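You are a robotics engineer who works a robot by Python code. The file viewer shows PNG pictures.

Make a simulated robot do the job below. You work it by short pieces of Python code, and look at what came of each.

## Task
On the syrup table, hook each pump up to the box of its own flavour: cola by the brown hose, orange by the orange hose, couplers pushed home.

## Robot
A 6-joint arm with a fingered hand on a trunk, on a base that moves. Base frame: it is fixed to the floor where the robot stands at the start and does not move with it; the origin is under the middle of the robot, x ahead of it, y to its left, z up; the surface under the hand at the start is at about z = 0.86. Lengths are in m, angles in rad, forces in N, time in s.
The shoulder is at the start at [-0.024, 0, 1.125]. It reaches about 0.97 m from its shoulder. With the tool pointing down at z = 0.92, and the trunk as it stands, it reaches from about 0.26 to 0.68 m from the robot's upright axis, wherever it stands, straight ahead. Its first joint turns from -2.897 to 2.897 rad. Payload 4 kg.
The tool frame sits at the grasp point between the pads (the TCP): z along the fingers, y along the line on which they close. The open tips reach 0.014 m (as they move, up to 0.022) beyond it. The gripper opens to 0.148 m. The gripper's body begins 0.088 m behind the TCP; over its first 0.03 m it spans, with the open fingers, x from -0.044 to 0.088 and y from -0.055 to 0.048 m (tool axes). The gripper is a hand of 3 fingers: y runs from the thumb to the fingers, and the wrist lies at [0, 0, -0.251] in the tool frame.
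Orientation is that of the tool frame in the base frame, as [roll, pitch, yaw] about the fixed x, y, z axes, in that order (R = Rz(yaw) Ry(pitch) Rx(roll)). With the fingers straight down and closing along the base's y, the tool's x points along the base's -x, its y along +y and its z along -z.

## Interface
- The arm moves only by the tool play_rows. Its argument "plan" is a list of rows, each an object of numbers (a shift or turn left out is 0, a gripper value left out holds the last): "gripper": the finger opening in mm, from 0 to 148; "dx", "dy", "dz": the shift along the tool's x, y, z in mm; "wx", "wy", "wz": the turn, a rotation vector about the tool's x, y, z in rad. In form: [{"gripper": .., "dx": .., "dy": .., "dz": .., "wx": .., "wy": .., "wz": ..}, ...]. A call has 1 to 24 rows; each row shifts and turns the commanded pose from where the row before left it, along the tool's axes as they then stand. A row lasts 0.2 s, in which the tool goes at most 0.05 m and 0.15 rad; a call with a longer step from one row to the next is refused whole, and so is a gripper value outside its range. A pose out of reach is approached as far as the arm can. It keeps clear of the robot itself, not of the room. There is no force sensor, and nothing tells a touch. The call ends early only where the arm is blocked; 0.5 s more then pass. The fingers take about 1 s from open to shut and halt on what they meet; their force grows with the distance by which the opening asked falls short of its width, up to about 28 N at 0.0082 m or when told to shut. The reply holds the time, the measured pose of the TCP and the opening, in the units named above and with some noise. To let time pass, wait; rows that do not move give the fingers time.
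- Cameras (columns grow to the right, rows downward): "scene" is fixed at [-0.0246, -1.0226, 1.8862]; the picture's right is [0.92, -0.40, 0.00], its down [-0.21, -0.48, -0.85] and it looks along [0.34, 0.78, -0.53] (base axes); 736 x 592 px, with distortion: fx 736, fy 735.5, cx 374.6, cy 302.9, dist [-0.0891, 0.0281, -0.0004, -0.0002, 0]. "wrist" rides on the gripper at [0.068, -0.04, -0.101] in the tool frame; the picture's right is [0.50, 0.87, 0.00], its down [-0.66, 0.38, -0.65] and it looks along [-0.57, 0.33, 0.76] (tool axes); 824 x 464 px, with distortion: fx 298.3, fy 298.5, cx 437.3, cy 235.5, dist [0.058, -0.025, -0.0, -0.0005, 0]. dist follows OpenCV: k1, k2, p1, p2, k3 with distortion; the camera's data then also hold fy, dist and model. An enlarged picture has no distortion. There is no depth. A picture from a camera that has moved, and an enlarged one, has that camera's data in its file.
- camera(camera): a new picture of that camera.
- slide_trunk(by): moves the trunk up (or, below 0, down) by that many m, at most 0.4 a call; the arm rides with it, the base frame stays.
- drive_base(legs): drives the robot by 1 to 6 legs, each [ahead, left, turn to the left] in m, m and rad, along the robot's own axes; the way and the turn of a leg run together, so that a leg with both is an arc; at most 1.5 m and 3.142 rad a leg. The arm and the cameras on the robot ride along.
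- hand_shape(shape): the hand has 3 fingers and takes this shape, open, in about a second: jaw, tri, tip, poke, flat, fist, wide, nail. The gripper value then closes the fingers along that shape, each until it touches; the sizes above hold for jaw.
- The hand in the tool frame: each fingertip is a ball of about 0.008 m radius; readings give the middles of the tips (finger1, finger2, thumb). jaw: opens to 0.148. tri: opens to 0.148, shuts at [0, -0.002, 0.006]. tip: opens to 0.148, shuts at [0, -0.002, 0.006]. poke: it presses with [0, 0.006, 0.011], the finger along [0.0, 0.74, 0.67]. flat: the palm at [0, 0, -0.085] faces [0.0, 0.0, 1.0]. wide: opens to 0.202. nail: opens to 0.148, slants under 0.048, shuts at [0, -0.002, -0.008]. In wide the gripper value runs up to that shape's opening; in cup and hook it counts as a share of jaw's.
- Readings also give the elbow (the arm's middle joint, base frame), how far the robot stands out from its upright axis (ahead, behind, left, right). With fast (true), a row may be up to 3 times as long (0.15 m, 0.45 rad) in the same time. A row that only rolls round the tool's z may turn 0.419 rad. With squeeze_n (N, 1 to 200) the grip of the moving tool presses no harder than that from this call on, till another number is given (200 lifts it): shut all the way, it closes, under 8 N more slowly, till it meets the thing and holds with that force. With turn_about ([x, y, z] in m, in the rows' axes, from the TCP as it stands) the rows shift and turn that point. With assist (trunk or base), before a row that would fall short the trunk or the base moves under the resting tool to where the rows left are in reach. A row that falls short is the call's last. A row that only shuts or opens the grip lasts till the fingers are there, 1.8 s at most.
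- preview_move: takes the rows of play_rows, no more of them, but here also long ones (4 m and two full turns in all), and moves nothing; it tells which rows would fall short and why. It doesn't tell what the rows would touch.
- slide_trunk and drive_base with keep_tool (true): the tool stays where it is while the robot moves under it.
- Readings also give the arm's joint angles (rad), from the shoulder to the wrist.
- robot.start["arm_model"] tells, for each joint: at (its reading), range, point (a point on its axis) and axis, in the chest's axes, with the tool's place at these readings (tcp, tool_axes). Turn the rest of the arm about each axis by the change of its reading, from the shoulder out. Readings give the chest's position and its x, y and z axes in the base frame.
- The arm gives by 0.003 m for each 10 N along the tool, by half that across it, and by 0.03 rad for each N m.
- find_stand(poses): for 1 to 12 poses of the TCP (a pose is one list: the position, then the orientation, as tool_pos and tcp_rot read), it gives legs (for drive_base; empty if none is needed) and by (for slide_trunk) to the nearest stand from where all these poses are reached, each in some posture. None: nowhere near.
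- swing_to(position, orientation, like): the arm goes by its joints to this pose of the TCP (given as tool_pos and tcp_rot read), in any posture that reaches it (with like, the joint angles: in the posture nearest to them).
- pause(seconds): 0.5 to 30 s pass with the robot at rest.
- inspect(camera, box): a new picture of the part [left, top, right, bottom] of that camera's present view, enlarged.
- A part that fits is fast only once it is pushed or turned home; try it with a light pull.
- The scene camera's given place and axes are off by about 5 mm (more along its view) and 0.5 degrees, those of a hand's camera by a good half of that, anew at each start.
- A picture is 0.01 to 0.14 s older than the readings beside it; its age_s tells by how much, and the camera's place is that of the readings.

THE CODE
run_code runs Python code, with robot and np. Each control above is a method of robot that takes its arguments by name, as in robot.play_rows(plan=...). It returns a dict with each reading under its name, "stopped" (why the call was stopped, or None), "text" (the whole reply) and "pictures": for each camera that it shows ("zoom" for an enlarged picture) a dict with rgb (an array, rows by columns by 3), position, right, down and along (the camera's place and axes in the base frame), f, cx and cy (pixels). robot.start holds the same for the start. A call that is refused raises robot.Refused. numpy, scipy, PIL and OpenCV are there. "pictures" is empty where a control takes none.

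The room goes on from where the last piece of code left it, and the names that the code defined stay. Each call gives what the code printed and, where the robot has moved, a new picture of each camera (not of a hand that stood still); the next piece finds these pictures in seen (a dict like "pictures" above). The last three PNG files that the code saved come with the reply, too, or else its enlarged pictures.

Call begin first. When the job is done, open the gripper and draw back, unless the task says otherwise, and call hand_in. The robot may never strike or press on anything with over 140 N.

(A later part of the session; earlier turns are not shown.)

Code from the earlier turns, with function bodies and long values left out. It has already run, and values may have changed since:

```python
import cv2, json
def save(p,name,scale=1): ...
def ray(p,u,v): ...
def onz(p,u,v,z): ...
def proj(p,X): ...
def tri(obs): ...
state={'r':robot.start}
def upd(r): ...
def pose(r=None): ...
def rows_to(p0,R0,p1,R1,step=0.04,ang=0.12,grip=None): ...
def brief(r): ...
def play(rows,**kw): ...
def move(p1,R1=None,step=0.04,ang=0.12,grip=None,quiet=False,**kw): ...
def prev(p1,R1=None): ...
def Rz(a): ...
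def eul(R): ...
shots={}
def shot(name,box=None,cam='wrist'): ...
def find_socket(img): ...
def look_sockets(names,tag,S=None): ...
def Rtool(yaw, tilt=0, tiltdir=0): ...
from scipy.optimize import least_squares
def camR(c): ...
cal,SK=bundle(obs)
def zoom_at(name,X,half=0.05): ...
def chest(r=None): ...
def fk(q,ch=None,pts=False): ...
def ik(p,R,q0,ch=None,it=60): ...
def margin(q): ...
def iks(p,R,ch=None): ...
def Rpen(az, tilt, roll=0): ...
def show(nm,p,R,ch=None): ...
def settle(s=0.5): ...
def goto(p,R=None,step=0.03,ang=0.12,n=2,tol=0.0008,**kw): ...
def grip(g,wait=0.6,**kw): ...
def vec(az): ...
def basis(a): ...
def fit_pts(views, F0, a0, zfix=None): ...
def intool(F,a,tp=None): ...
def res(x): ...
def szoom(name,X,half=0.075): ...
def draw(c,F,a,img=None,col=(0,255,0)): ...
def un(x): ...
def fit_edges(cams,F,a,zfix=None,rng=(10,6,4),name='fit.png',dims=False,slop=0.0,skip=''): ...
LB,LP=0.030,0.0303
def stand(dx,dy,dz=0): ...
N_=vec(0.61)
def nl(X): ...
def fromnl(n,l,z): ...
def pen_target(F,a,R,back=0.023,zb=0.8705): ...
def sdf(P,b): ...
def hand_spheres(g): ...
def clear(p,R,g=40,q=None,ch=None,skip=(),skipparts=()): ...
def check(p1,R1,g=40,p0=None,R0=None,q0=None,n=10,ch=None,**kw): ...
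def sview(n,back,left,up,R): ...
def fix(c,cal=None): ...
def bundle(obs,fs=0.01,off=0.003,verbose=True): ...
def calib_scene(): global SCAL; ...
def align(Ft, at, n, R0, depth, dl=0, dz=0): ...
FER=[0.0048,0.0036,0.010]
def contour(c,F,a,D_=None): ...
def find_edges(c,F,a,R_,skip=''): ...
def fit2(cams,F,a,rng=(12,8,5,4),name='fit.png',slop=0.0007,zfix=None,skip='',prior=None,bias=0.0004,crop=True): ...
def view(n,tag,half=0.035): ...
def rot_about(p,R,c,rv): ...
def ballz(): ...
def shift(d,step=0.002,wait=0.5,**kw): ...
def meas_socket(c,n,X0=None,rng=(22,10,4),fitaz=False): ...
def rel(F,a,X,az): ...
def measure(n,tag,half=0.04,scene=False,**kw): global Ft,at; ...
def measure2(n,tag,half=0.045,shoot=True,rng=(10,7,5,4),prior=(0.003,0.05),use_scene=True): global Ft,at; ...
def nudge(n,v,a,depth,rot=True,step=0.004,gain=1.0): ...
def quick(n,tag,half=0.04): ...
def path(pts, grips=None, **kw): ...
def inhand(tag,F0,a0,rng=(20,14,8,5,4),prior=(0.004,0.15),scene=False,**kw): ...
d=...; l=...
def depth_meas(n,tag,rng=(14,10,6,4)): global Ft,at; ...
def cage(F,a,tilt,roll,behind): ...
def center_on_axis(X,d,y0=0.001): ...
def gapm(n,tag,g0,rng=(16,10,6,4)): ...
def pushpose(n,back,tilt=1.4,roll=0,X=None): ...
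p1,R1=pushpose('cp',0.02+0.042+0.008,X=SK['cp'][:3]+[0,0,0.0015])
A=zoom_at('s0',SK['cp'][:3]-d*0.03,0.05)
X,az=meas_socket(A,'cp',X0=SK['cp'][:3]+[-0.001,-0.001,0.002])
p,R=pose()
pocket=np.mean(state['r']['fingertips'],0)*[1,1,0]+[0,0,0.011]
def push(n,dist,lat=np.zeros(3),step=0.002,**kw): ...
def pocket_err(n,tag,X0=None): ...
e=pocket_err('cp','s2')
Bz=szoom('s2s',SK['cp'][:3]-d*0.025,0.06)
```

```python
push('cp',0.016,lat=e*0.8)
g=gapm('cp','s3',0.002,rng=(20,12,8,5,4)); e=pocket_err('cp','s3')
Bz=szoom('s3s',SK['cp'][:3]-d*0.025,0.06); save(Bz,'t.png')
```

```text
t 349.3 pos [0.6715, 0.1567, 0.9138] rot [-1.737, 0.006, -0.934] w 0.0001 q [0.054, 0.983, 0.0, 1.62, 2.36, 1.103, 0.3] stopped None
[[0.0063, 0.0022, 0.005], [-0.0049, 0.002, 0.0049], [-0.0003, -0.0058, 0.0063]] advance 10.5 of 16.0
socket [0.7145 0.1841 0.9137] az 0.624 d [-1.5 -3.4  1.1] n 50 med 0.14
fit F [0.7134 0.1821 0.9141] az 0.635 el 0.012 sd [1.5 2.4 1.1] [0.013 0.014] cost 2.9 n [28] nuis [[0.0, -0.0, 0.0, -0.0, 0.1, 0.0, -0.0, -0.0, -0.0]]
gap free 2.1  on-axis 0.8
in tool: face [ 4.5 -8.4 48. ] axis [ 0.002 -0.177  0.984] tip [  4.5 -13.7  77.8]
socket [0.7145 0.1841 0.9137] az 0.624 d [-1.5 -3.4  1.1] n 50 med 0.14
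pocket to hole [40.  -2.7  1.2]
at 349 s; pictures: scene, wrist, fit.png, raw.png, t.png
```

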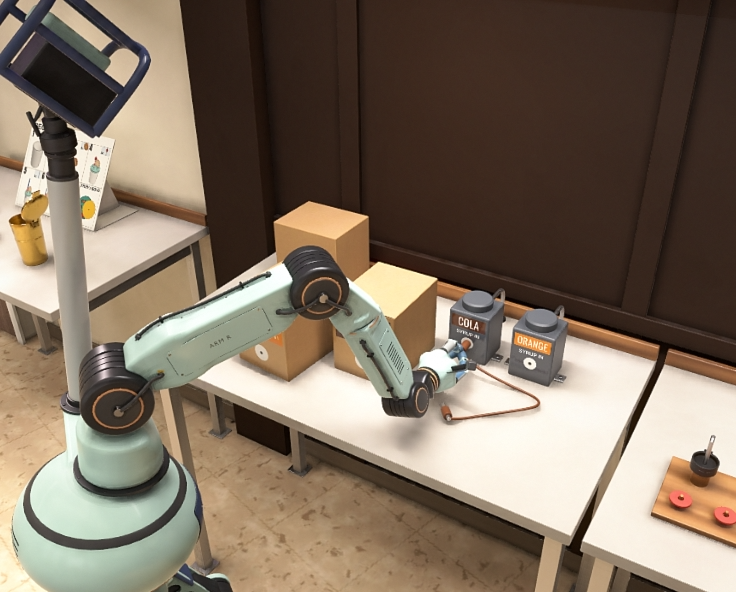

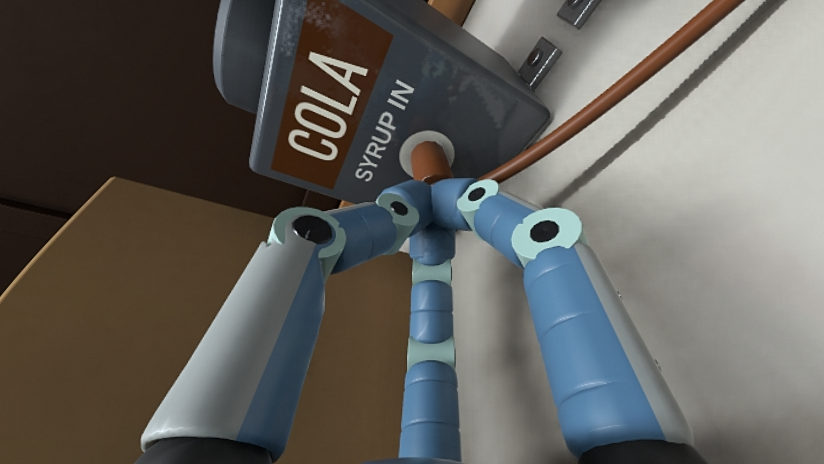

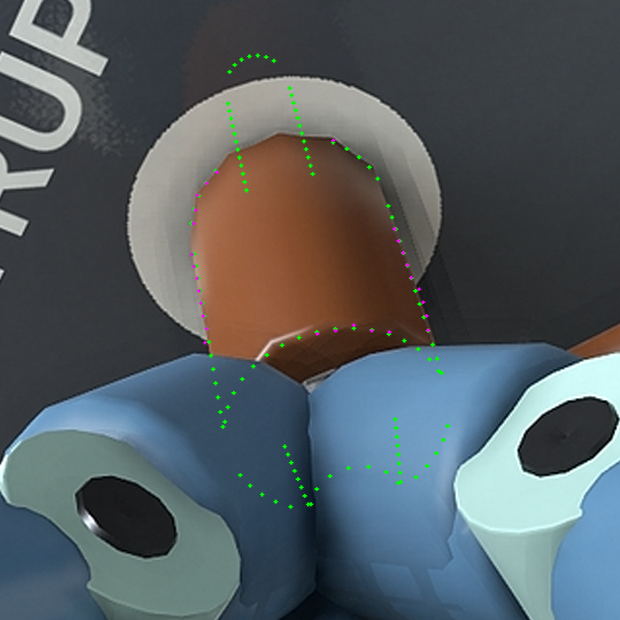

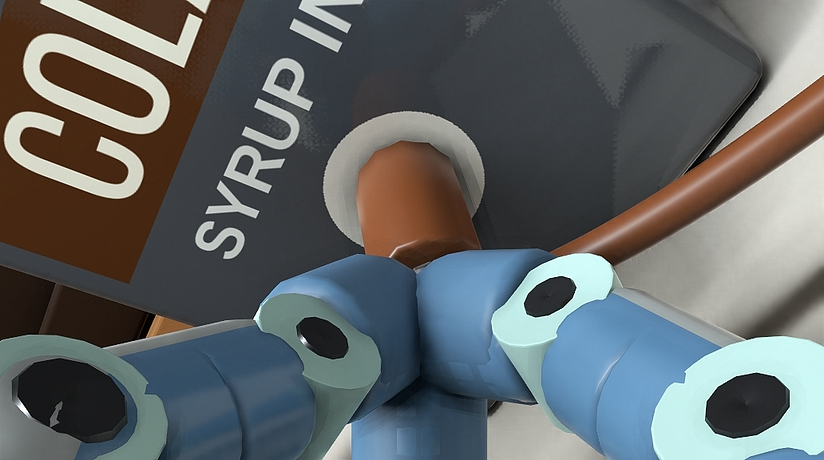

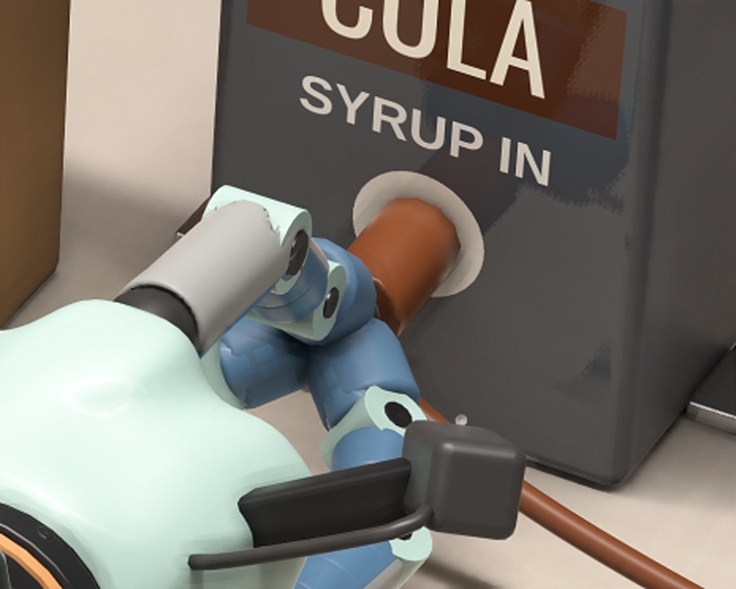

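```python
push('cp',0.010,lat=e*0.5)
g=gapm('cp','s4',0.001,rng=(12,8,5,4)); e=pocket_err('cp','s4')
Bz=szoom('s4s',SK['cp'][:3]-d*0.025,0.06); save(Bz,'t.png')
```

```text
t 351.1 pos [0.6739, 0.1563, 0.9138] rot [-1.741, 0.008, -0.935] w 0.0001 q [0.051, 0.986, 0.0, 1.606, 2.358, 1.089, 0.309] stopped None
[[0.005, 0.0025, 0.0049], [-0.0049, 0.002, 0.0049], [-0.0003, -0.0058, 0.0063]] advance 1.7 of 10.0
socket [0.7147 0.1862 0.9137] az 0.624 d [-1.4 -1.4  1.1] n 48 med 0.09
fit F [0.7144 0.1853 0.9138] az 0.639 el 0.012 sd [1.5 2.4 1.1] [0.013 0.014] cost 2.5 n [27] nuis [[0.0, -0.0, 0.0, 0.0, 0.2, 0.0, -0.0, -0.0, -0.0]]
gap free 0.7  on-axis -0.1
in tool: face [ 0.7 -8.5 49.1] axis [-0.003 -0.181  0.983] tip [  0.6 -14.   78.9]
socket [0.7147 0.1862 0.9137] az 0.624 d [-1.4 -1.4  1.1] n 48 med 0.09
pocket to hole [39.6  0.2  1.3]
at 351 s; pictures: scene, wrist, fit.png, raw.png, t.png
```

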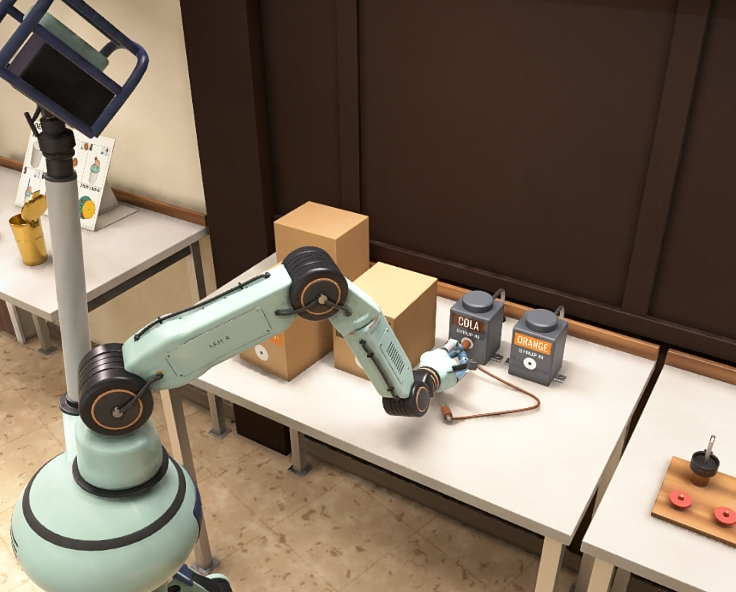

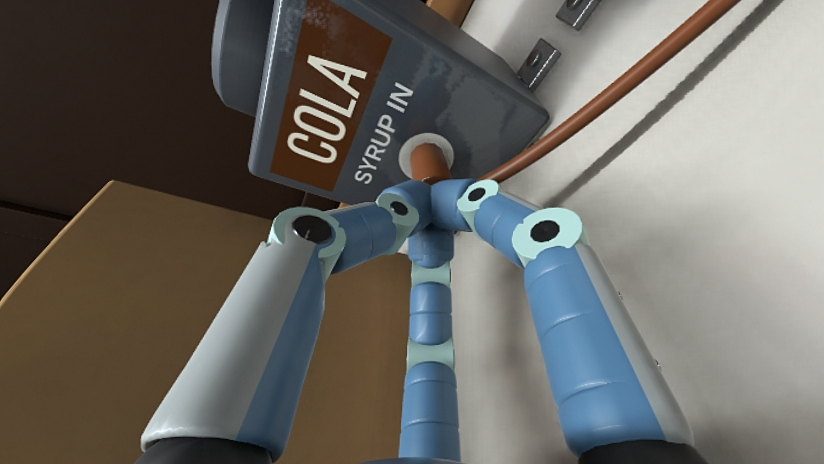

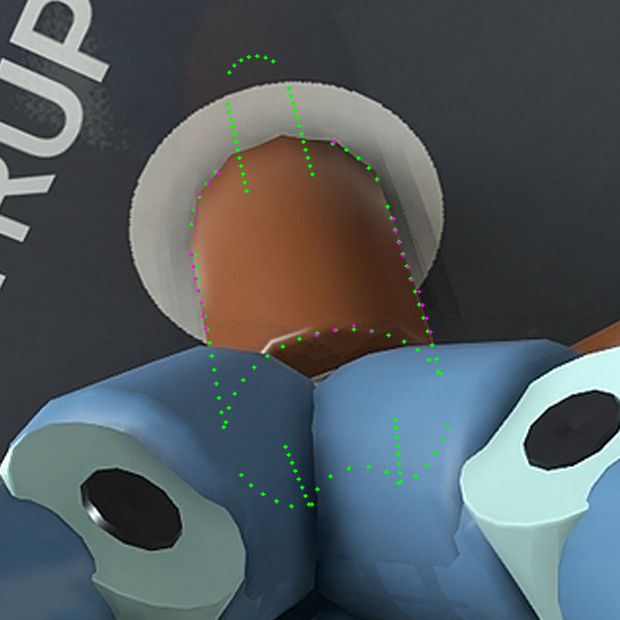

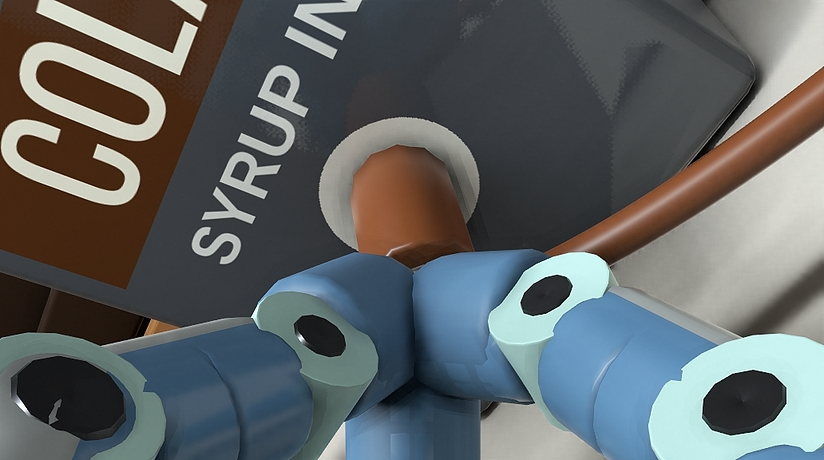

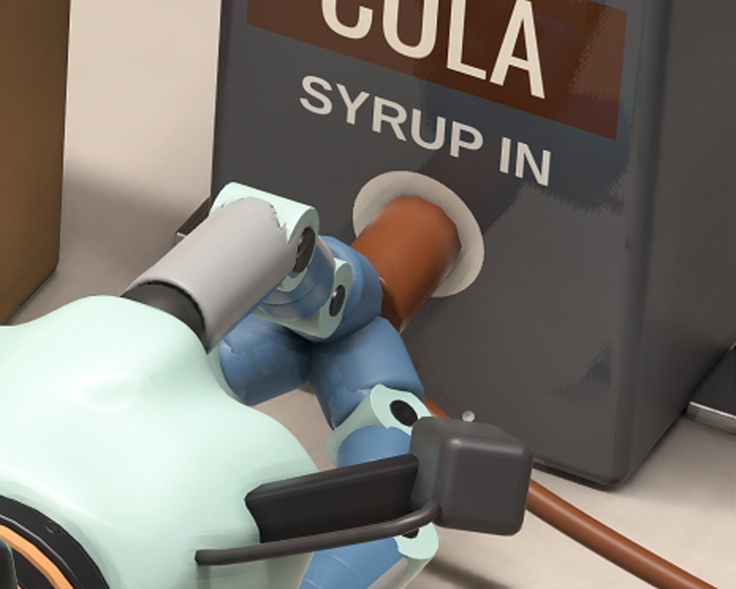

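```python
p,R=pose()
r=path([(p-d*s,R) for s in (0.003,0.008,0.015,0.025)]+[(p-d*0.03+[0,0,z],R) for z in (0.01,0.03,0.05)])
pp,RR=fromnl(0.50,-0.30,1.0),Rpen(1.1,0.7)
print(check(pp,RR,10)); move(pp,RR,ang=0.08); grip(34,0.6,squeeze_n=10)
Sf=fix(shot('t',cam='scene'))
Bz=szoom('t1',fromnl(0.55,-0.35,0.87),0.17)
```

```text
{'clear': (0.055, 'cb', 'knuckle'), 'margin': 0.64, 'jump': 0.16, 'err': 0.0, 'q': array([0.26, 0.61, 0.  , 1.5 , 0.92, 0.97, 1.22])}
t 356.1 pos [0.5775, 0.041, 1.0015] rot [-2.444, 0.002, -0.471] w 0.0001 q [0.258, 0.6, 0.0, 1.517, 0.922, 0.962, 1.213] stopped None
grip 34 w 0.0339 [[22.1, 13.3, 5.6], [-21.0, 12.1, 6.4], [0.4, -24.9, 5.9]]
at 358 s; pictures: scene, wrist, 647_zoom.png
```

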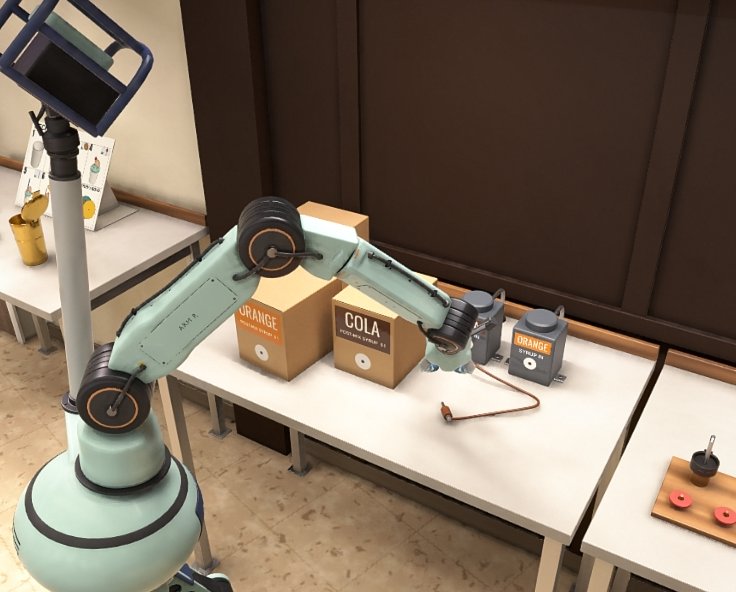

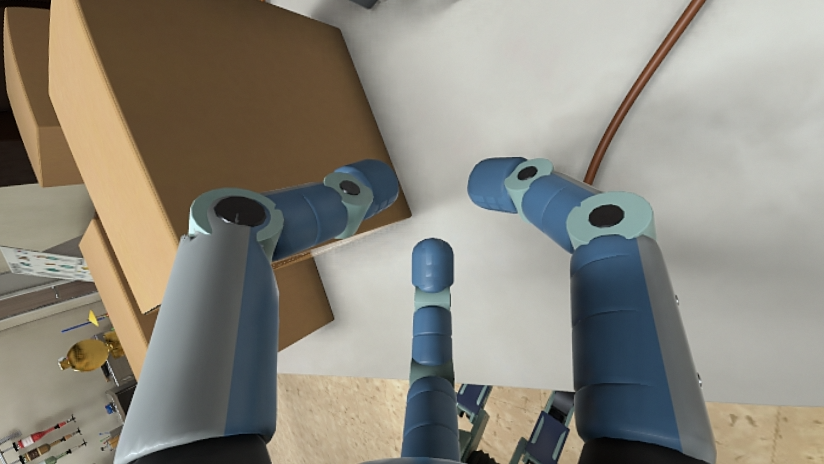

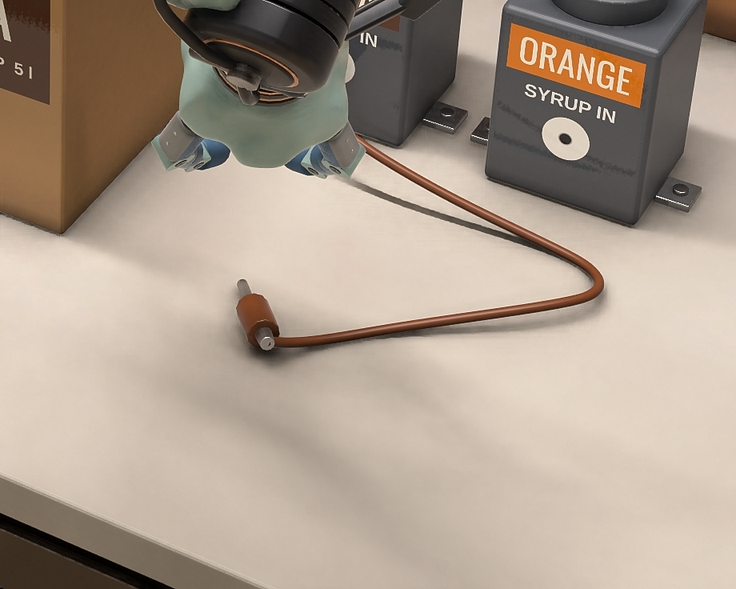

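```python
F,a=fit_pts([(Bz,dict(tip=(242,285),back=(263,331),fer=(268,344)))],fromnl(0.48,-0.3,0.87),vec(1.35),zfix=0.8703)
B1=szoom('t2',F,0.06)
F,a=fit2([B1],F,a,zfix=0.8703); Fc,azc=F,np.arctan2(a[1],a[0]); ac=vec(azc); print(nl(F),state['r']['robot x, y, heading'])
def qinfo(p,R,ch): return [(np.round(q,2).tolist(),round(float(margin(q)),2)) for q in iks(p,R,ch) if q[5]>0]
for st in [(0,0),(-0.04,0.04),(-0.07,0.06),(-0.12,0.08),(-0.16,0.12)]:
    print(st); ch=stand(*st)
    print('  pick',qinfo(Fc-ac*0.015,Rpen(azc,0.74),ch))
    print('  ins',qinfo(SK['cb'][:3]-N_*0.065,Rpen(0.617,0.76,-0.15),ch),qinfo(SK['cb'][:3]-N_*0.03,Rpen(0.617,0.76,-0.15),ch))
    print('  push',qinfo(*pushpose('cb',0.08),ch),qinfo(*pushpose('cb',0.04),ch))
```

```text
fit F [0.5844 0.0427 0.8703] az 1.354 el -0.016 sd [0.9 1.3 0.5] [0.008 0.019] cost 5.4 n [38] nuis [[0.0, 0.0, -0.0, -0.2, -0.1, -0.1, 0.0, -0.1, -0.2]]
[ 0.503 -0.3    0.87 ] [-0.0234, 0.0392, 0.003]
(0, 0)
  pick [([0.29, 0.94, 0.0, 1.28, 0.91, 1.08, 0.93], 0.92)]
  ins [([-0.21, 0.4, 0.0, 2.46, 2.87, 0.62, -0.19], -0.0)] [([-0.25, 0.44, 0.0, 2.35, 2.89, 0.55, -0.18], -0.03)]
  push [([0.06, 0.88, 0.0, 2.52, 2.47, 1.71, -0.24], 0.05)] [([-0.02, 0.85, 0.0, 2.44, 2.56, 1.63, -0.16], 0.13)]
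(-0.04, 0.04)
  pick [([0.33, 1.08, 0.0, 0.97, 0.84, 1.22, 1.05], 0.79)]
  ins [([-0.07, 0.43, 0.0, 2.35, 2.63, 0.56, -0.07], 0.22)] [([-0.12, 0.47, 0.0, 2.25, 2.65, 0.5, -0.04], 0.21)]
  push [([0.19, 0.85, 0.0, 2.4, 2.35, 1.59, -0.16], 0.16)] [([0.1, 0.84, 0.0, 2.32, 2.44, 1.53, -0.09], 0.24)]
(-0.07, 0.06)
  pick [([0.34, 1.24, 0.0, 0.64, 0.8, 1.35, 1.18], 0.6)]
  ins [([-0.01, 0.47, 0.0, 2.26, 2.49, 0.52, 0.03], 0.31)] [([-0.06, 0.5, 0.0, 2.16, 2.5, 0.46, 0.07], 0.36)]
  push [([0.23, 0.84, 0.0, 2.31, 2.31, 1.52, -0.09], 0.26)] [([0.15, 0.84, 0.0, 2.23, 2.38, 1.46, -0.03], 0.34)]
(-0.12, 0.08)
  pick []
  ins [([0.04, 0.53, 0.0, 2.09, 2.29, 0.46, 0.21], 0.48)] [([-0.01, 0.57, 0.0, 1.99, 2.26, 0.41, 0.28], 0.58)]
  push [([0.25, 0.85, 0.0, 2.15, 2.27, 1.42, 0.03], 0.41)] [([0.18, 0.86, 0.0, 2.07, 2.34, 1.36, 0.08], 0.5)]
(-0.16, 0.12)
  pick []
  ins [([0.12, 0.59, 0.0, 1.94, 2.02, 0.45, 0.44], 0.63)] [([0.07, 0.63, 0.0, 1.84, 1.96, 0.4, 0.54], 0.73)]
  push [([0.31, 0.88, 0.0, 1.99, 2.19, 1.35, 0.14], 0.57)] [([0.25, 0.89, 0.0, 1.91, 2.24, 1.29, 0.18], 0.62)]
at 358 s; pictures: fit.png
```

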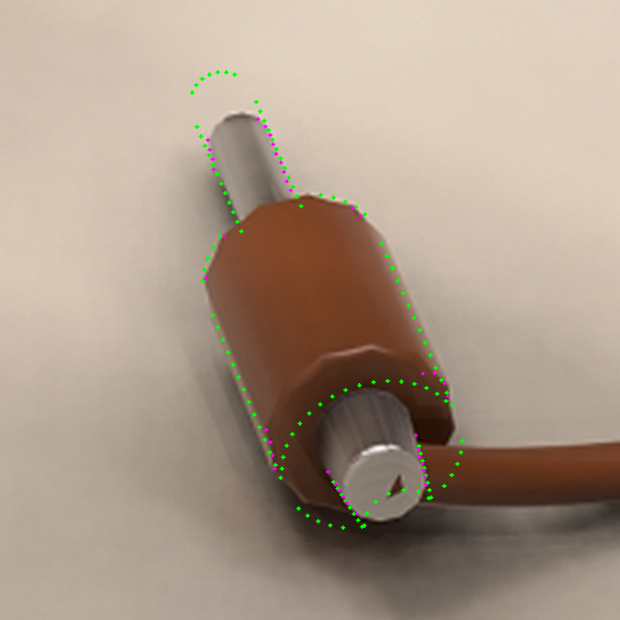

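```python
move(fromnl(0.50,-0.40,1.0),quiet=True)
r=upd(robot.drive_base(legs=[[-0.06,0.05,0]])); brief(r); print(r['robot x, y, heading']); settle()
F,a=fit2([B1],Fc,ac+[0,0,-0.2],rng=(16,10,6,4),prior=(0.002,0.1),name=None)
Rg=Rpen(azc,0.72); tg=pen_target(Fc,ac,Rg,back=0.018,zb=0.871); pp=tg-Rg[:,2]*0.02+[0,0,0.015]
print(check(pp,Rg,34)); goto(pp,Rg,step=0.02,n=1)
A=zoom_at('u1',Fc,0.04)
F,a=fit2([A,B1],F,a,rng=(18,12,8,5,4),slop=0.001); intool(F,a)
```

```text
t 360.8 pos [0.5794, 0.0069, 1.0] rot [-2.441, 0.0, -0.474] w 0.0339 q [0.361, 0.831, 0.0, 1.075, 0.824, 1.168, 1.326] stopped None
[-0.0864, 0.0887, -0.004]
fit F [0.5846 0.0419 0.8693] az 1.304 el -0.153 sd [1.  1.4 1.4] [0.005 0.007] cost 7.1 n [53] nuis [[0.0, -0.1, -0.1, -0.1, -0.2, 0.3, -0.1, 0.1, -0.3]]
{'clear': (0.032, 'table', 'tip'), 'margin': 0.68, 'jump': 0.04, 'err': 0.0, 'q': array([0.35, 1.09, 0.  , 0.81, 0.79, 1.32, 1.15])}
t 364.1 pos [0.5785, 0.0158, 0.9104] rot [-2.422, -0.001, -0.217] w 0.0339 q [0.347, 1.096, 0.0, 0.812, 0.787, 1.321, 1.154] stopped None
fit F [0.5834 0.0402 0.8718] az 1.296 el -0.171 sd [0.8 1.  1.1] [0.003 0.005] cost 21.8 n [62, 51] nuis [[0.1, 0.5, 0.6, -0.1, -0.1, -0.0, 0.0, -0.0, 0.1], [-0.1, -0.5, -0.6, -0.1, -0.2, 0.1, 0.1, 0.1, -0.0]]
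in tool: face [-0.5  6.7 45.4] axis [ 0.057 -0.628  0.776] tip [  1.2 -12.3  68.9]
at 364 s; pictures: scene, wrist, fit.png
```

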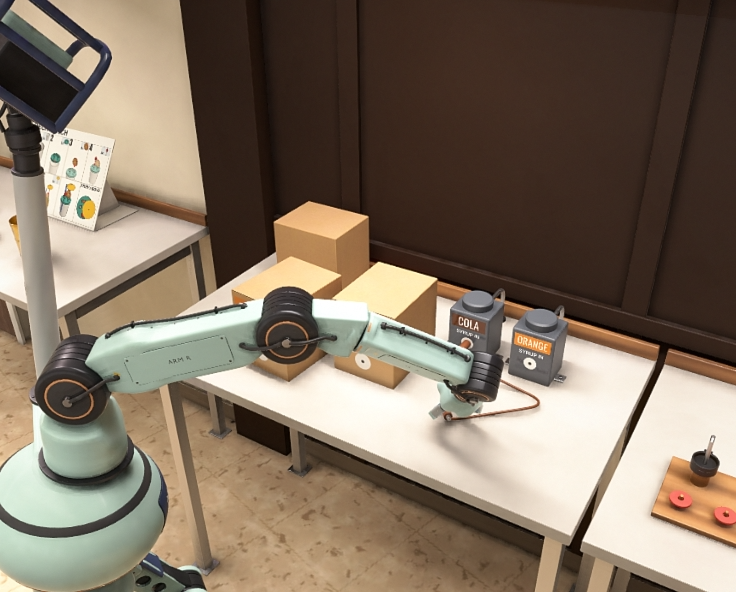

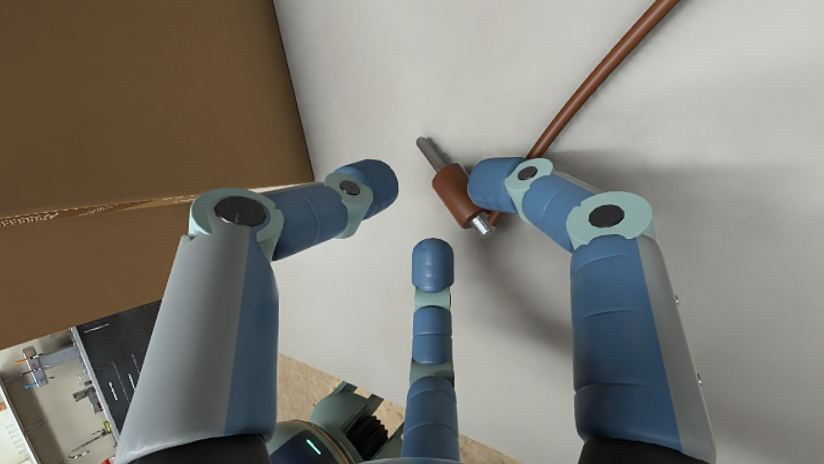

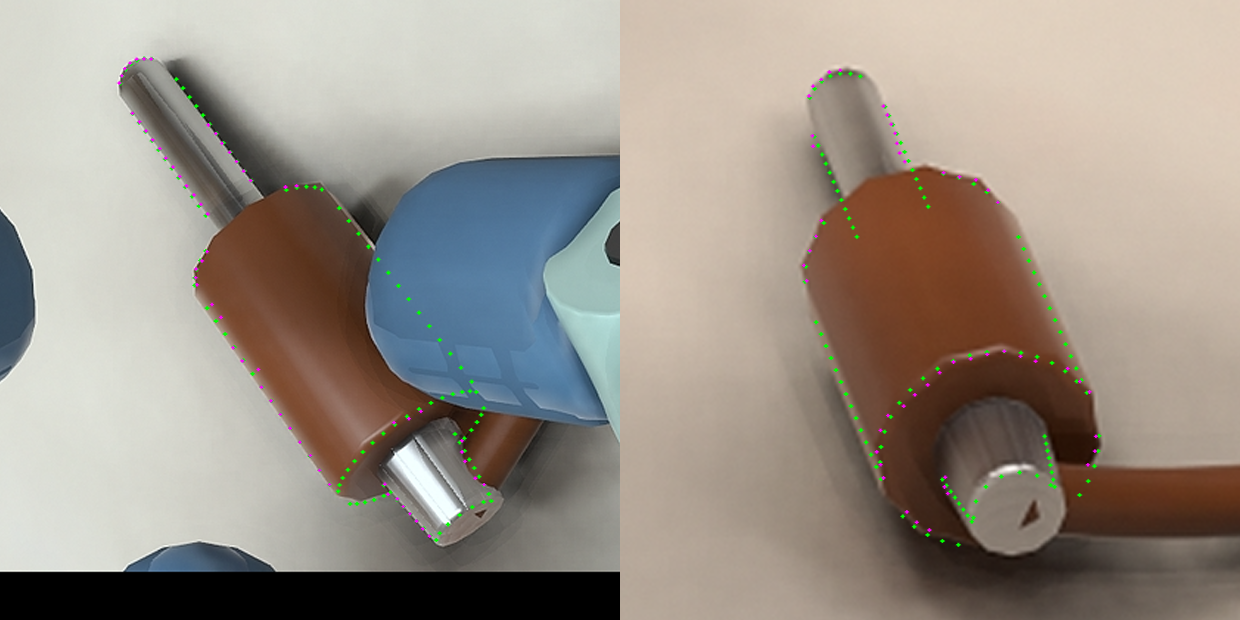

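```python
Fc=F+[0,0.0004,0.0004]; a3=a.copy(); azc=np.arctan2(a[1],a[0]); ac=vec(azc); Rg=Rpen(azc,0.70)
tg=pen_target(Fc,ac,Rg,back=0.0175,zb=0.8745)
goto(tg+[0,0,0.016],Rg,step=0.01,n=1)
goto(tg,Rg,step=0.004,n=0); print(ballz())
F,a,Ft,at=inhand('u2',Fc,a3)
```

```text
t 366.4 pos [0.5811, 0.0272, 0.9023] rot [-2.44, -0.006, -0.28] w 0.0339 q [0.326, 1.051, 0.0, 0.92, 0.808, 1.215, 1.162] stopped None
t 368.3 pos [0.5796, 0.0269, 0.8844] rot [-2.445, 0.003, -0.275] w 0.0339 q [0.325, 1.079, 0.0, 0.909, 0.805, 1.21, 1.155] stopped None
[0.8715 0.8718 0.8958]
fit F [0.5824 0.0406 0.8716] az 1.285 el -0.146 sd [0.8 0.9 1.2] [0.007 0.01 ] cost 19.2 n [84] nuis [[-0.0, 0.0, -0.0, -0.1, 0.0, -0.1, -0.0, 0.1, 0.0]]
in tool: face [-1.  -2.5 18.8] axis [ 0.011 -0.665  0.747] tip [ -0.7 -22.7  41.4]
  f1 along -20.1 up -3.1 right 23.3
  f2 along -19.2 up -2.7 right -19.8
  th along 5.3 up 25.3 right 1.3
  tilt 0.843
at 368 s; pictures: scene, wrist, fit.png
```

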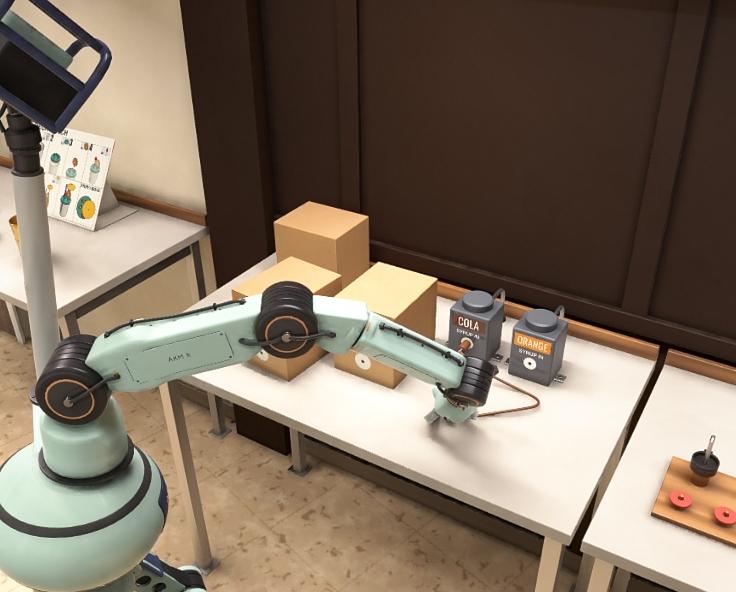

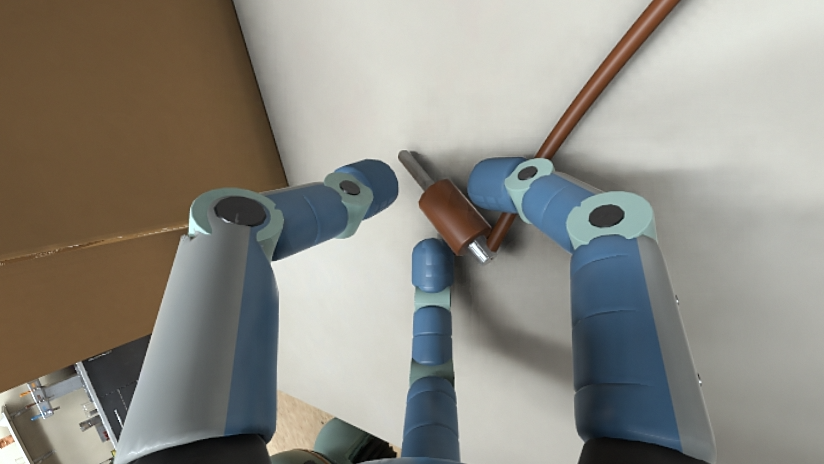

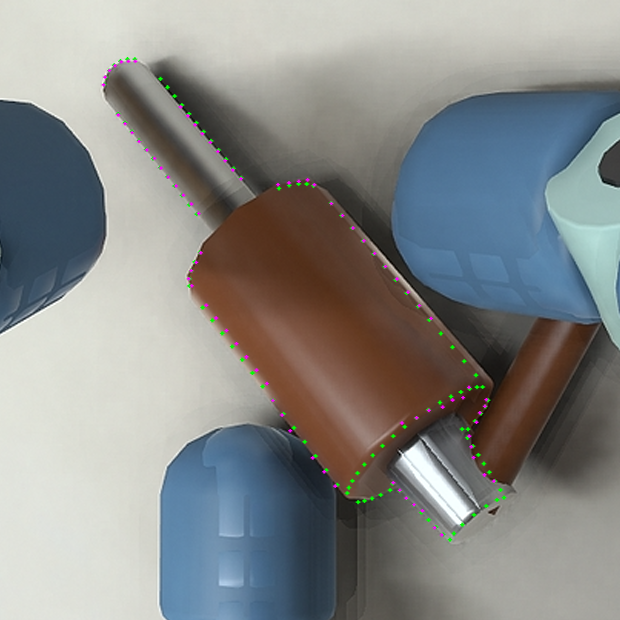

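```python
shift(np.array([0,0,-0.002])+Rg[:,0]*-0.001); print(ballz())
grip(10,0.5,squeeze_n=8)
p0,R0=pose(); F0=p0+R0@Ft
r=shift([0,0,0.025],step=0.005); print(r['fingertips'])
p,R=pose()
F,a,Ft,at=inhand('u3',p+R@Ft,R@at,rng=(24,16,10,6,4))
```

```text
[0.8712 0.8707 0.8947]
grip 10 w 0.0171 [[15.7, 6.2, 5.8], [-14.3, 6.4, 5.1], [-0.3, -11.0, 3.5]]
[[0.0152, 0.0063, 0.0041], [-0.0141, 0.0061, 0.0063], [-0.0003, -0.011, 0.0035]]
fit F [0.5825 0.0403 0.897 ] az 1.261 el -0.266 sd [0.9 0.9 1.4] [0.011 0.015] cost 4.9 n [32] nuis [[0.1, -0.1, 0.1, -0.1, 0.1, -0.2, 0.0, 0.0, 0.0]]
in tool: face [ 1.9 -2.6 16.2] axis [ 0.034 -0.571  0.82 ] tip [  2.9 -19.9  41. ]
  f1 along -14.5 up -0.4 right 13.8
  f2 along -13.6 up -1.5 right -15.5
  th along -5.7 up 14.2 right -2.0
  tilt 0.962
at 374 s; pictures: scene, wrist, fit.png
```

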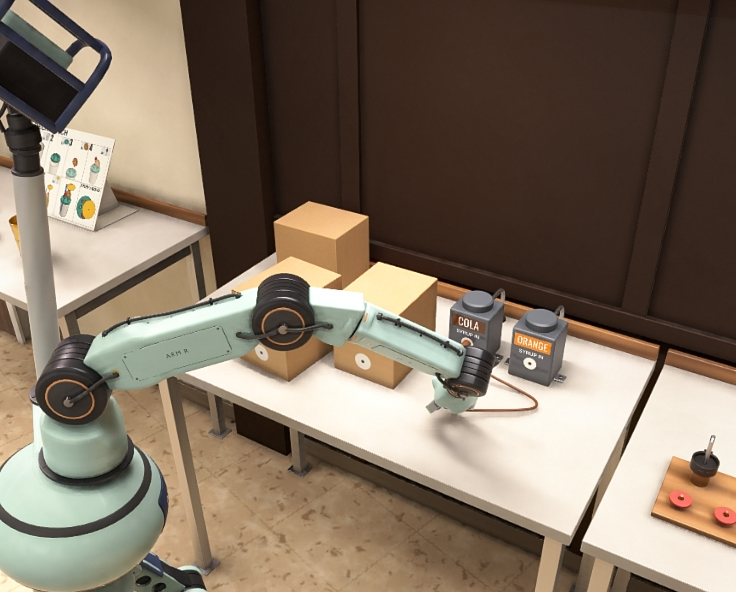

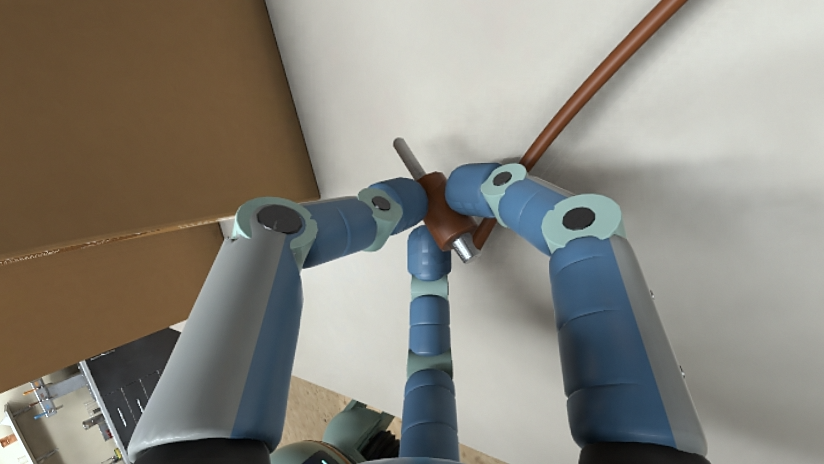

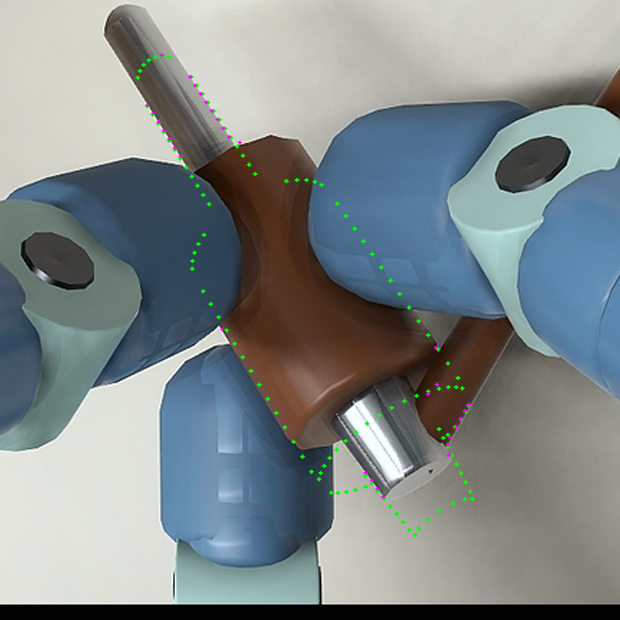

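```python
FER[:]=[0.0050,0.0039,0.0115]; LF=0.0115
def seed(tip,fer,back=None):
    global Ft,at
    W=fix(shot('tmpw')); p,R=pose(); dct=dict(tip=tip,fer=fer)
    if back: dct['back']=back
    off=dict(tip=LP-0.0033,back=-LB,fer=-LB-LF); a0=R@at; x0=np.r_[p+R@Ft,np.arctan2(a0[1],a0[0]),np.arcsin(a0[2])]
    def res(x):
        F,a=un(x); return np.concatenate([(proj(W,[F+a*off[k]])[0]-uv)/1.0 for k,uv in dct.items()]+[(x[:3]-x0[:3])/0.004,(x[3:]-x0[3:])/0.1])
    return un(least_squares(res,x0,x_scale=[.001]*3+[.02]*2).x)
Ft=Ft+at*0.006
F,a=seed((400,145),(470,258))
F,a,Ft,at=inhand('u3',F,a,rng=(14,10,6,4))
pp,RR=align(Ft,at,'cb',Rpen(0.617,0.9,-0.1),-0.016)
w1=(fromnl(0.44,-0.22,0.925),Rpen(0.9,0.85))
p0,R0=pose();q0=state['r']['joint angles']
for w in [w1,(pp,RR),(pp+N_*0.028,RR)]:
    c=check(*w,14,p0,R0,q0); print(c); p0,R0,q0=w[0],w[1],c['q']
```

```text
fit F [0.5832 0.0497 0.8916] az 1.159 el -0.142 sd [0.8 1.  1.2] [0.009 0.012] cost 10.7 n [59] nuis [[-0.1, 0.1, -0.2, -0.1, 0.3, 0.1, -0.2, 0.2, -0.0]]
in tool: face [-0.  -6.1 26.3] axis [ 0.135 -0.662  0.737] tip [  4.1 -26.2  48.6]
  f1 along -22.5 up 5.5 right 18.4
  f2 along -24.7 up 4.2 right -10.8
  th along -13.6 up 18.8 right 1.6
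  tilt 0.829
{'clear': (0.033, 'table', 'tip'), 'margin': 0.76, 'jump': 0.13, 'err': 0.0, 'q': array([0.33, 0.66, 0.  , 1.81, 1.41, 0.84, 0.75])}
{'clear': (0.048, 'table', 'tip'), 'margin': 0.3, 'jump': 0.09, 'err': 0.0, 'q': array([0.07, 0.46, 0.  , 2.26, 2.16, 0.65, 0.21])}
{'clear': (0.02, 'cb', 'tip'), 'margin': 0.31, 'jump': 0.01, 'err': 0.0, 'q': array([0.03, 0.48, 0.  , 2.19, 2.16, 0.61, 0.25])}
at 374 s; pictures: fit.png
```

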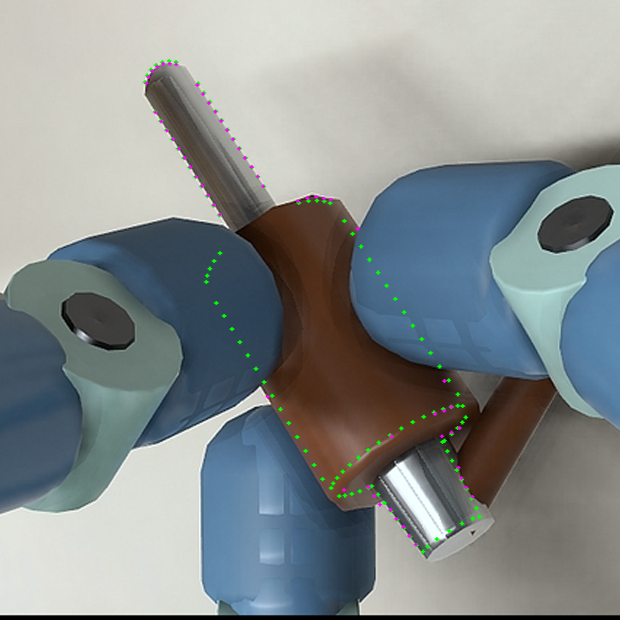

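```python
def fit2(cams,F,a,rng=(12,8,5,4),name='fit.png',slop=0.0007,zfix=None,skip='',prior=None,bias=0.0004,crop=True,tips=None):
    n=len(cams); KI={'p':0,'b':1,'e':2,'t':3,'f':4,'F':4,'r':5,'R':5}
    x=np.r_[F,np.arctan2(a[1],a[0]),np.arcsin(a[2]/np.linalg.norm(a)),np.zeros(9*n)]; x00=x.copy()
    bs=np.array([bias,bias,bias*1.5,0.0002,0.0002,0.0003])
    for R_ in rng:
        F,a=un(x); M=[find_edges(c,F+x[5+9*i:8+9*i],a,R_*(0.7 if c.get('cam')=='scene' else 1),skip) for i,c in enumerate(cams)]
        def res(x):
            F,a=un(x); o=[]
            for i,(c,(keep,tg,N)) in enumerate(zip(cams,M)):
                if not len(keep): continue
                ct=contour(c,F+x[5+9*i:8+9*i],a); ppm=c['f']/((F-c['position'])@c['along'])
                b=x[8+9*i:14+9*i][[KI[ct[j][2]] for j in keep]]*ppm
                o.append((((proj(c,np.array([ct[j][0] for j in keep]))-tg)*N).sum(1)+b)/2.0)
            e=np.concatenate(o); e=np.sign(e)*np.sqrt(2*(np.sqrt(1+e*e)-1))
            ex=[e]
            for i in range(n): ex+=[x[5+9*i:8+9*i]/slop,x[8+9*i:14+9*i]/bs]
            if zfix is not None: ex.append(np.array([(F[2]-zfix)/0.0005,x[4]/0.1]))
            if prior is not None: ex+=[(x[:3]-x00[:3])/prior[0],(x[3:5]-x00[3:5])/prior[1]]
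            if tips is not None:
                E=tips-(F+x[5:8]); ex.append((np.linalg.norm(E-np.outer(E@a,a),axis=1)-0.0146)/0.0006)
            return np.concatenate(ex)
        s=least_squares(res,x,x_scale=[.001]*3+[.02]*2+[.001]*(9*n),max_nfev=10); x=s.x
    sd=np.sqrt(np.diag(np.linalg.inv(s.jac.T@s.jac)))
    F,a=un(x); outs=[]
    for i,(c,(keep,tg,N)) in enumerate(zip(cams,M)):
        Fi=F+x[5+9*i:8+9*i]; P=proj(c,[Fi+a*0.036,Fi-a*0.048]); ctr=P.mean(0); h=max(np.abs(P[0]-P[1]).max()/2+25,0.02*c['f']/((F-c['position'])@c['along']))
        k=620/(2*h); Mx=np.array([[k,0,310-k*ctr[0]],[0,k,310-k*ctr[1]]])
        im=cv2.warpAffine(c['rgb'],Mx,(620,620),flags=cv2.INTER_CUBIC)
        for q in proj(c,[t[0] for t in contour(c,Fi,a) if t[2]!='x']): cv2.circle(im,tuple(np.round((Mx@np.r_[q,1])*8).astype(int).tolist()),12,(0,255,0),-1,cv2.LINE_AA,3)
        for q in tg: cv2.circle(im,tuple(np.round((Mx@np.r_[q,1])*8).astype(int).tolist()),10,(255,0,255),-1,cv2.LINE_AA,3)
        outs.append(im)
    if name: save(np.hstack(outs),name)
    print('fit F',np.round(F,4),'az',round(x[3],3),'el',round(x[4],3),'sd',np.round(sd[:3]*1000,1),np.round(sd[3:5],3),'cost',round(s.cost,1),'n',[len(m[0]) for m in M],'nuis',np.round(x[5:].reshape(n,9)*1000,1).tolist())
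    return F,a
def wtips():
    p,R=pose(); return p+np.array(state['r']['fingertips'])@R.T
o=fix(shots['u3'])['position']; F_=F+(o-F)/np.linalg.norm(o-F)*0.005
F,a,Ft,at=inhand('u3',F_,a,rng=(14,10,6,4,4),tips=wtips())
```

```text
fit F [0.5851 0.0462 0.8963] az 1.186 el -0.175 sd [0.7 0.8 0.8] [0.007 0.009] cost 7.8 n [53] nuis [[-0.0, -0.0, 0.0, -0.2, 0.1, -0.2, -0.1, 0.2, 0.2]]
in tool: face [ 2.7 -7.  20.8] axis [ 0.108 -0.639  0.761] tip [  6.  -26.4  43.9]
  f1 along -19.9 up 0.6 right 14.7
  f2 along -21.2 up -0.7 right -14.6
  th along -10.9 up 14.2 right -1.8
  tilt 0.865
at 374 s; pictures: fit.png
```

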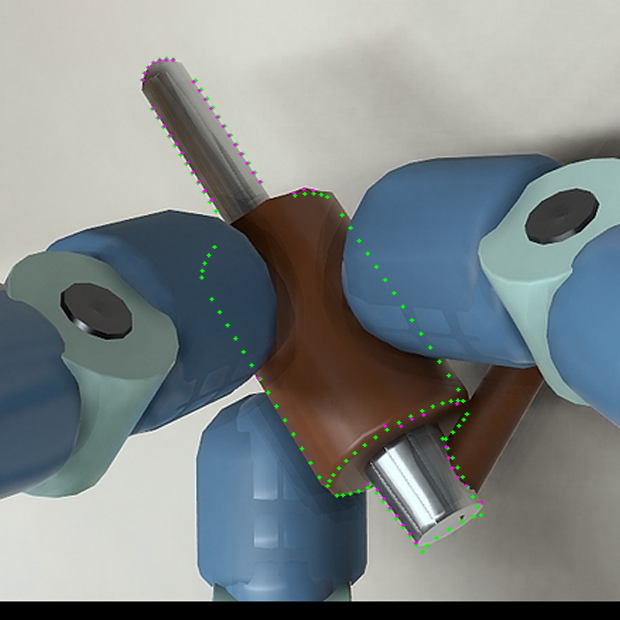

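```python
def measure2(n,tag,half=0.045,shoot=True,rng=(14,10,7,5,4),prior=(0.003,0.08),use_scene=True,skip=''):
    global Ft,at
    p,R=pose(); F=p+R@Ft; a=R@at
    if shoot: zoom_at(tag,F+a*0.008,half); szoom(tag+'s',F+a*0.02,0.06)
    A=fix(shots[tag]); Bz=fix(shots[tag+'s'])
    X,az=meas_socket(A,n); d=SK[n][:3]-X
    A['position']=A['position']+d
    F,a=fit2([A,Bz] if use_scene else [A],F+d,a,prior=prior,slop=0.0004,rng=rng,tips=wtips()+d,skip=skip); Ft,at=intool(F-d,a)
    v=rel(F,a,SK[n][:3],az); ims=[]
    for c in (A,Bz):
        im=draw(c,F,a); l=vec(az+np.pi/2); t=np.linspace(0,2*np.pi,24,endpoint=False)
        for rad in (SK[n][4],0.0042):
            for q in proj(c,SK[n][:3]+rad*(np.cos(t)[:,None]*l+np.sin(t)[:,None]*np.array([0,0,1]))): cv2.circle(im,tuple(np.round(q*8).astype(int).tolist()),7,(255,0,0),-1,cv2.LINE_AA,3)
        ims.append(cv2.resize(im,(int(im.shape[1]*560/im.shape[0]),560),interpolation=cv2.INTER_CUBIC))
    save(np.hstack(ims),'view.png')
    return F,a,v
pp,RR=align(Ft,at,'cb',Rpen(0.617,0.9,-0.1),-0.02)
r=move(*w1,step=0.012,ang=0.05); print(r['fingertips'])
r=move(pp+[0,0,0.001],RR,step=0.012,ang=0.05); r=settle(); print(r['fingertips'])
F,a,v=measure2('cb','v1',half=0.05)
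```

```text
t 375.9 pos [0.4872, 0.0699, 0.9265] rot [-2.29, -0.003, -0.664] w 0.0165 q [0.335, 0.656, 0.0, 1.803, 1.405, 0.846, 0.752] stopped None
[[0.0152, 0.0063, 0.0041], [-0.0141, 0.0061, 0.0063], [-0.0004, -0.0118, 0.004]]
t 378.8 pos [0.4087, 0.1802, 0.9203] rot [-2.284, -0.095, -0.841] w 0.0165 q [0.065, 0.478, 0.0, 2.29, 2.25, 0.7, 0.129] stopped None
[[0.0152, 0.0063, 0.0041], [-0.0141, 0.0061, 0.0063], [-0.0001, -0.012, 0.0041]]
socket [0.4674 0.2167 0.9137] az 0.621 d [-0.4 -1.9  1.3] n 63 med 0.4
fit F [0.4273 0.1919 0.9103] az 0.582 el 0.016 sd [0.3 0.5 0.5] [0.008 0.014] cost 17.7 n [50, 33] nuis [[-0.0, 0.0, 0.0, -0.2, 0.0, -0.1, 0.0, -0.1, -0.1], [0.0, -0.0, -0.0, -0.3, 0.3, 0.2, -0.0, 0.0, 0.0]]
in tool: face [ 3.7 -6.2 20.9] axis [ 0.14  -0.649  0.748] tip [  8.  -25.9  43.5]
tip rel hole mm (depth,left,up) [-18.3   0.8  -1.6] yaw err -0.039 el 0.016
at 379 s; pictures: scene, wrist, fit.png, view.png
```

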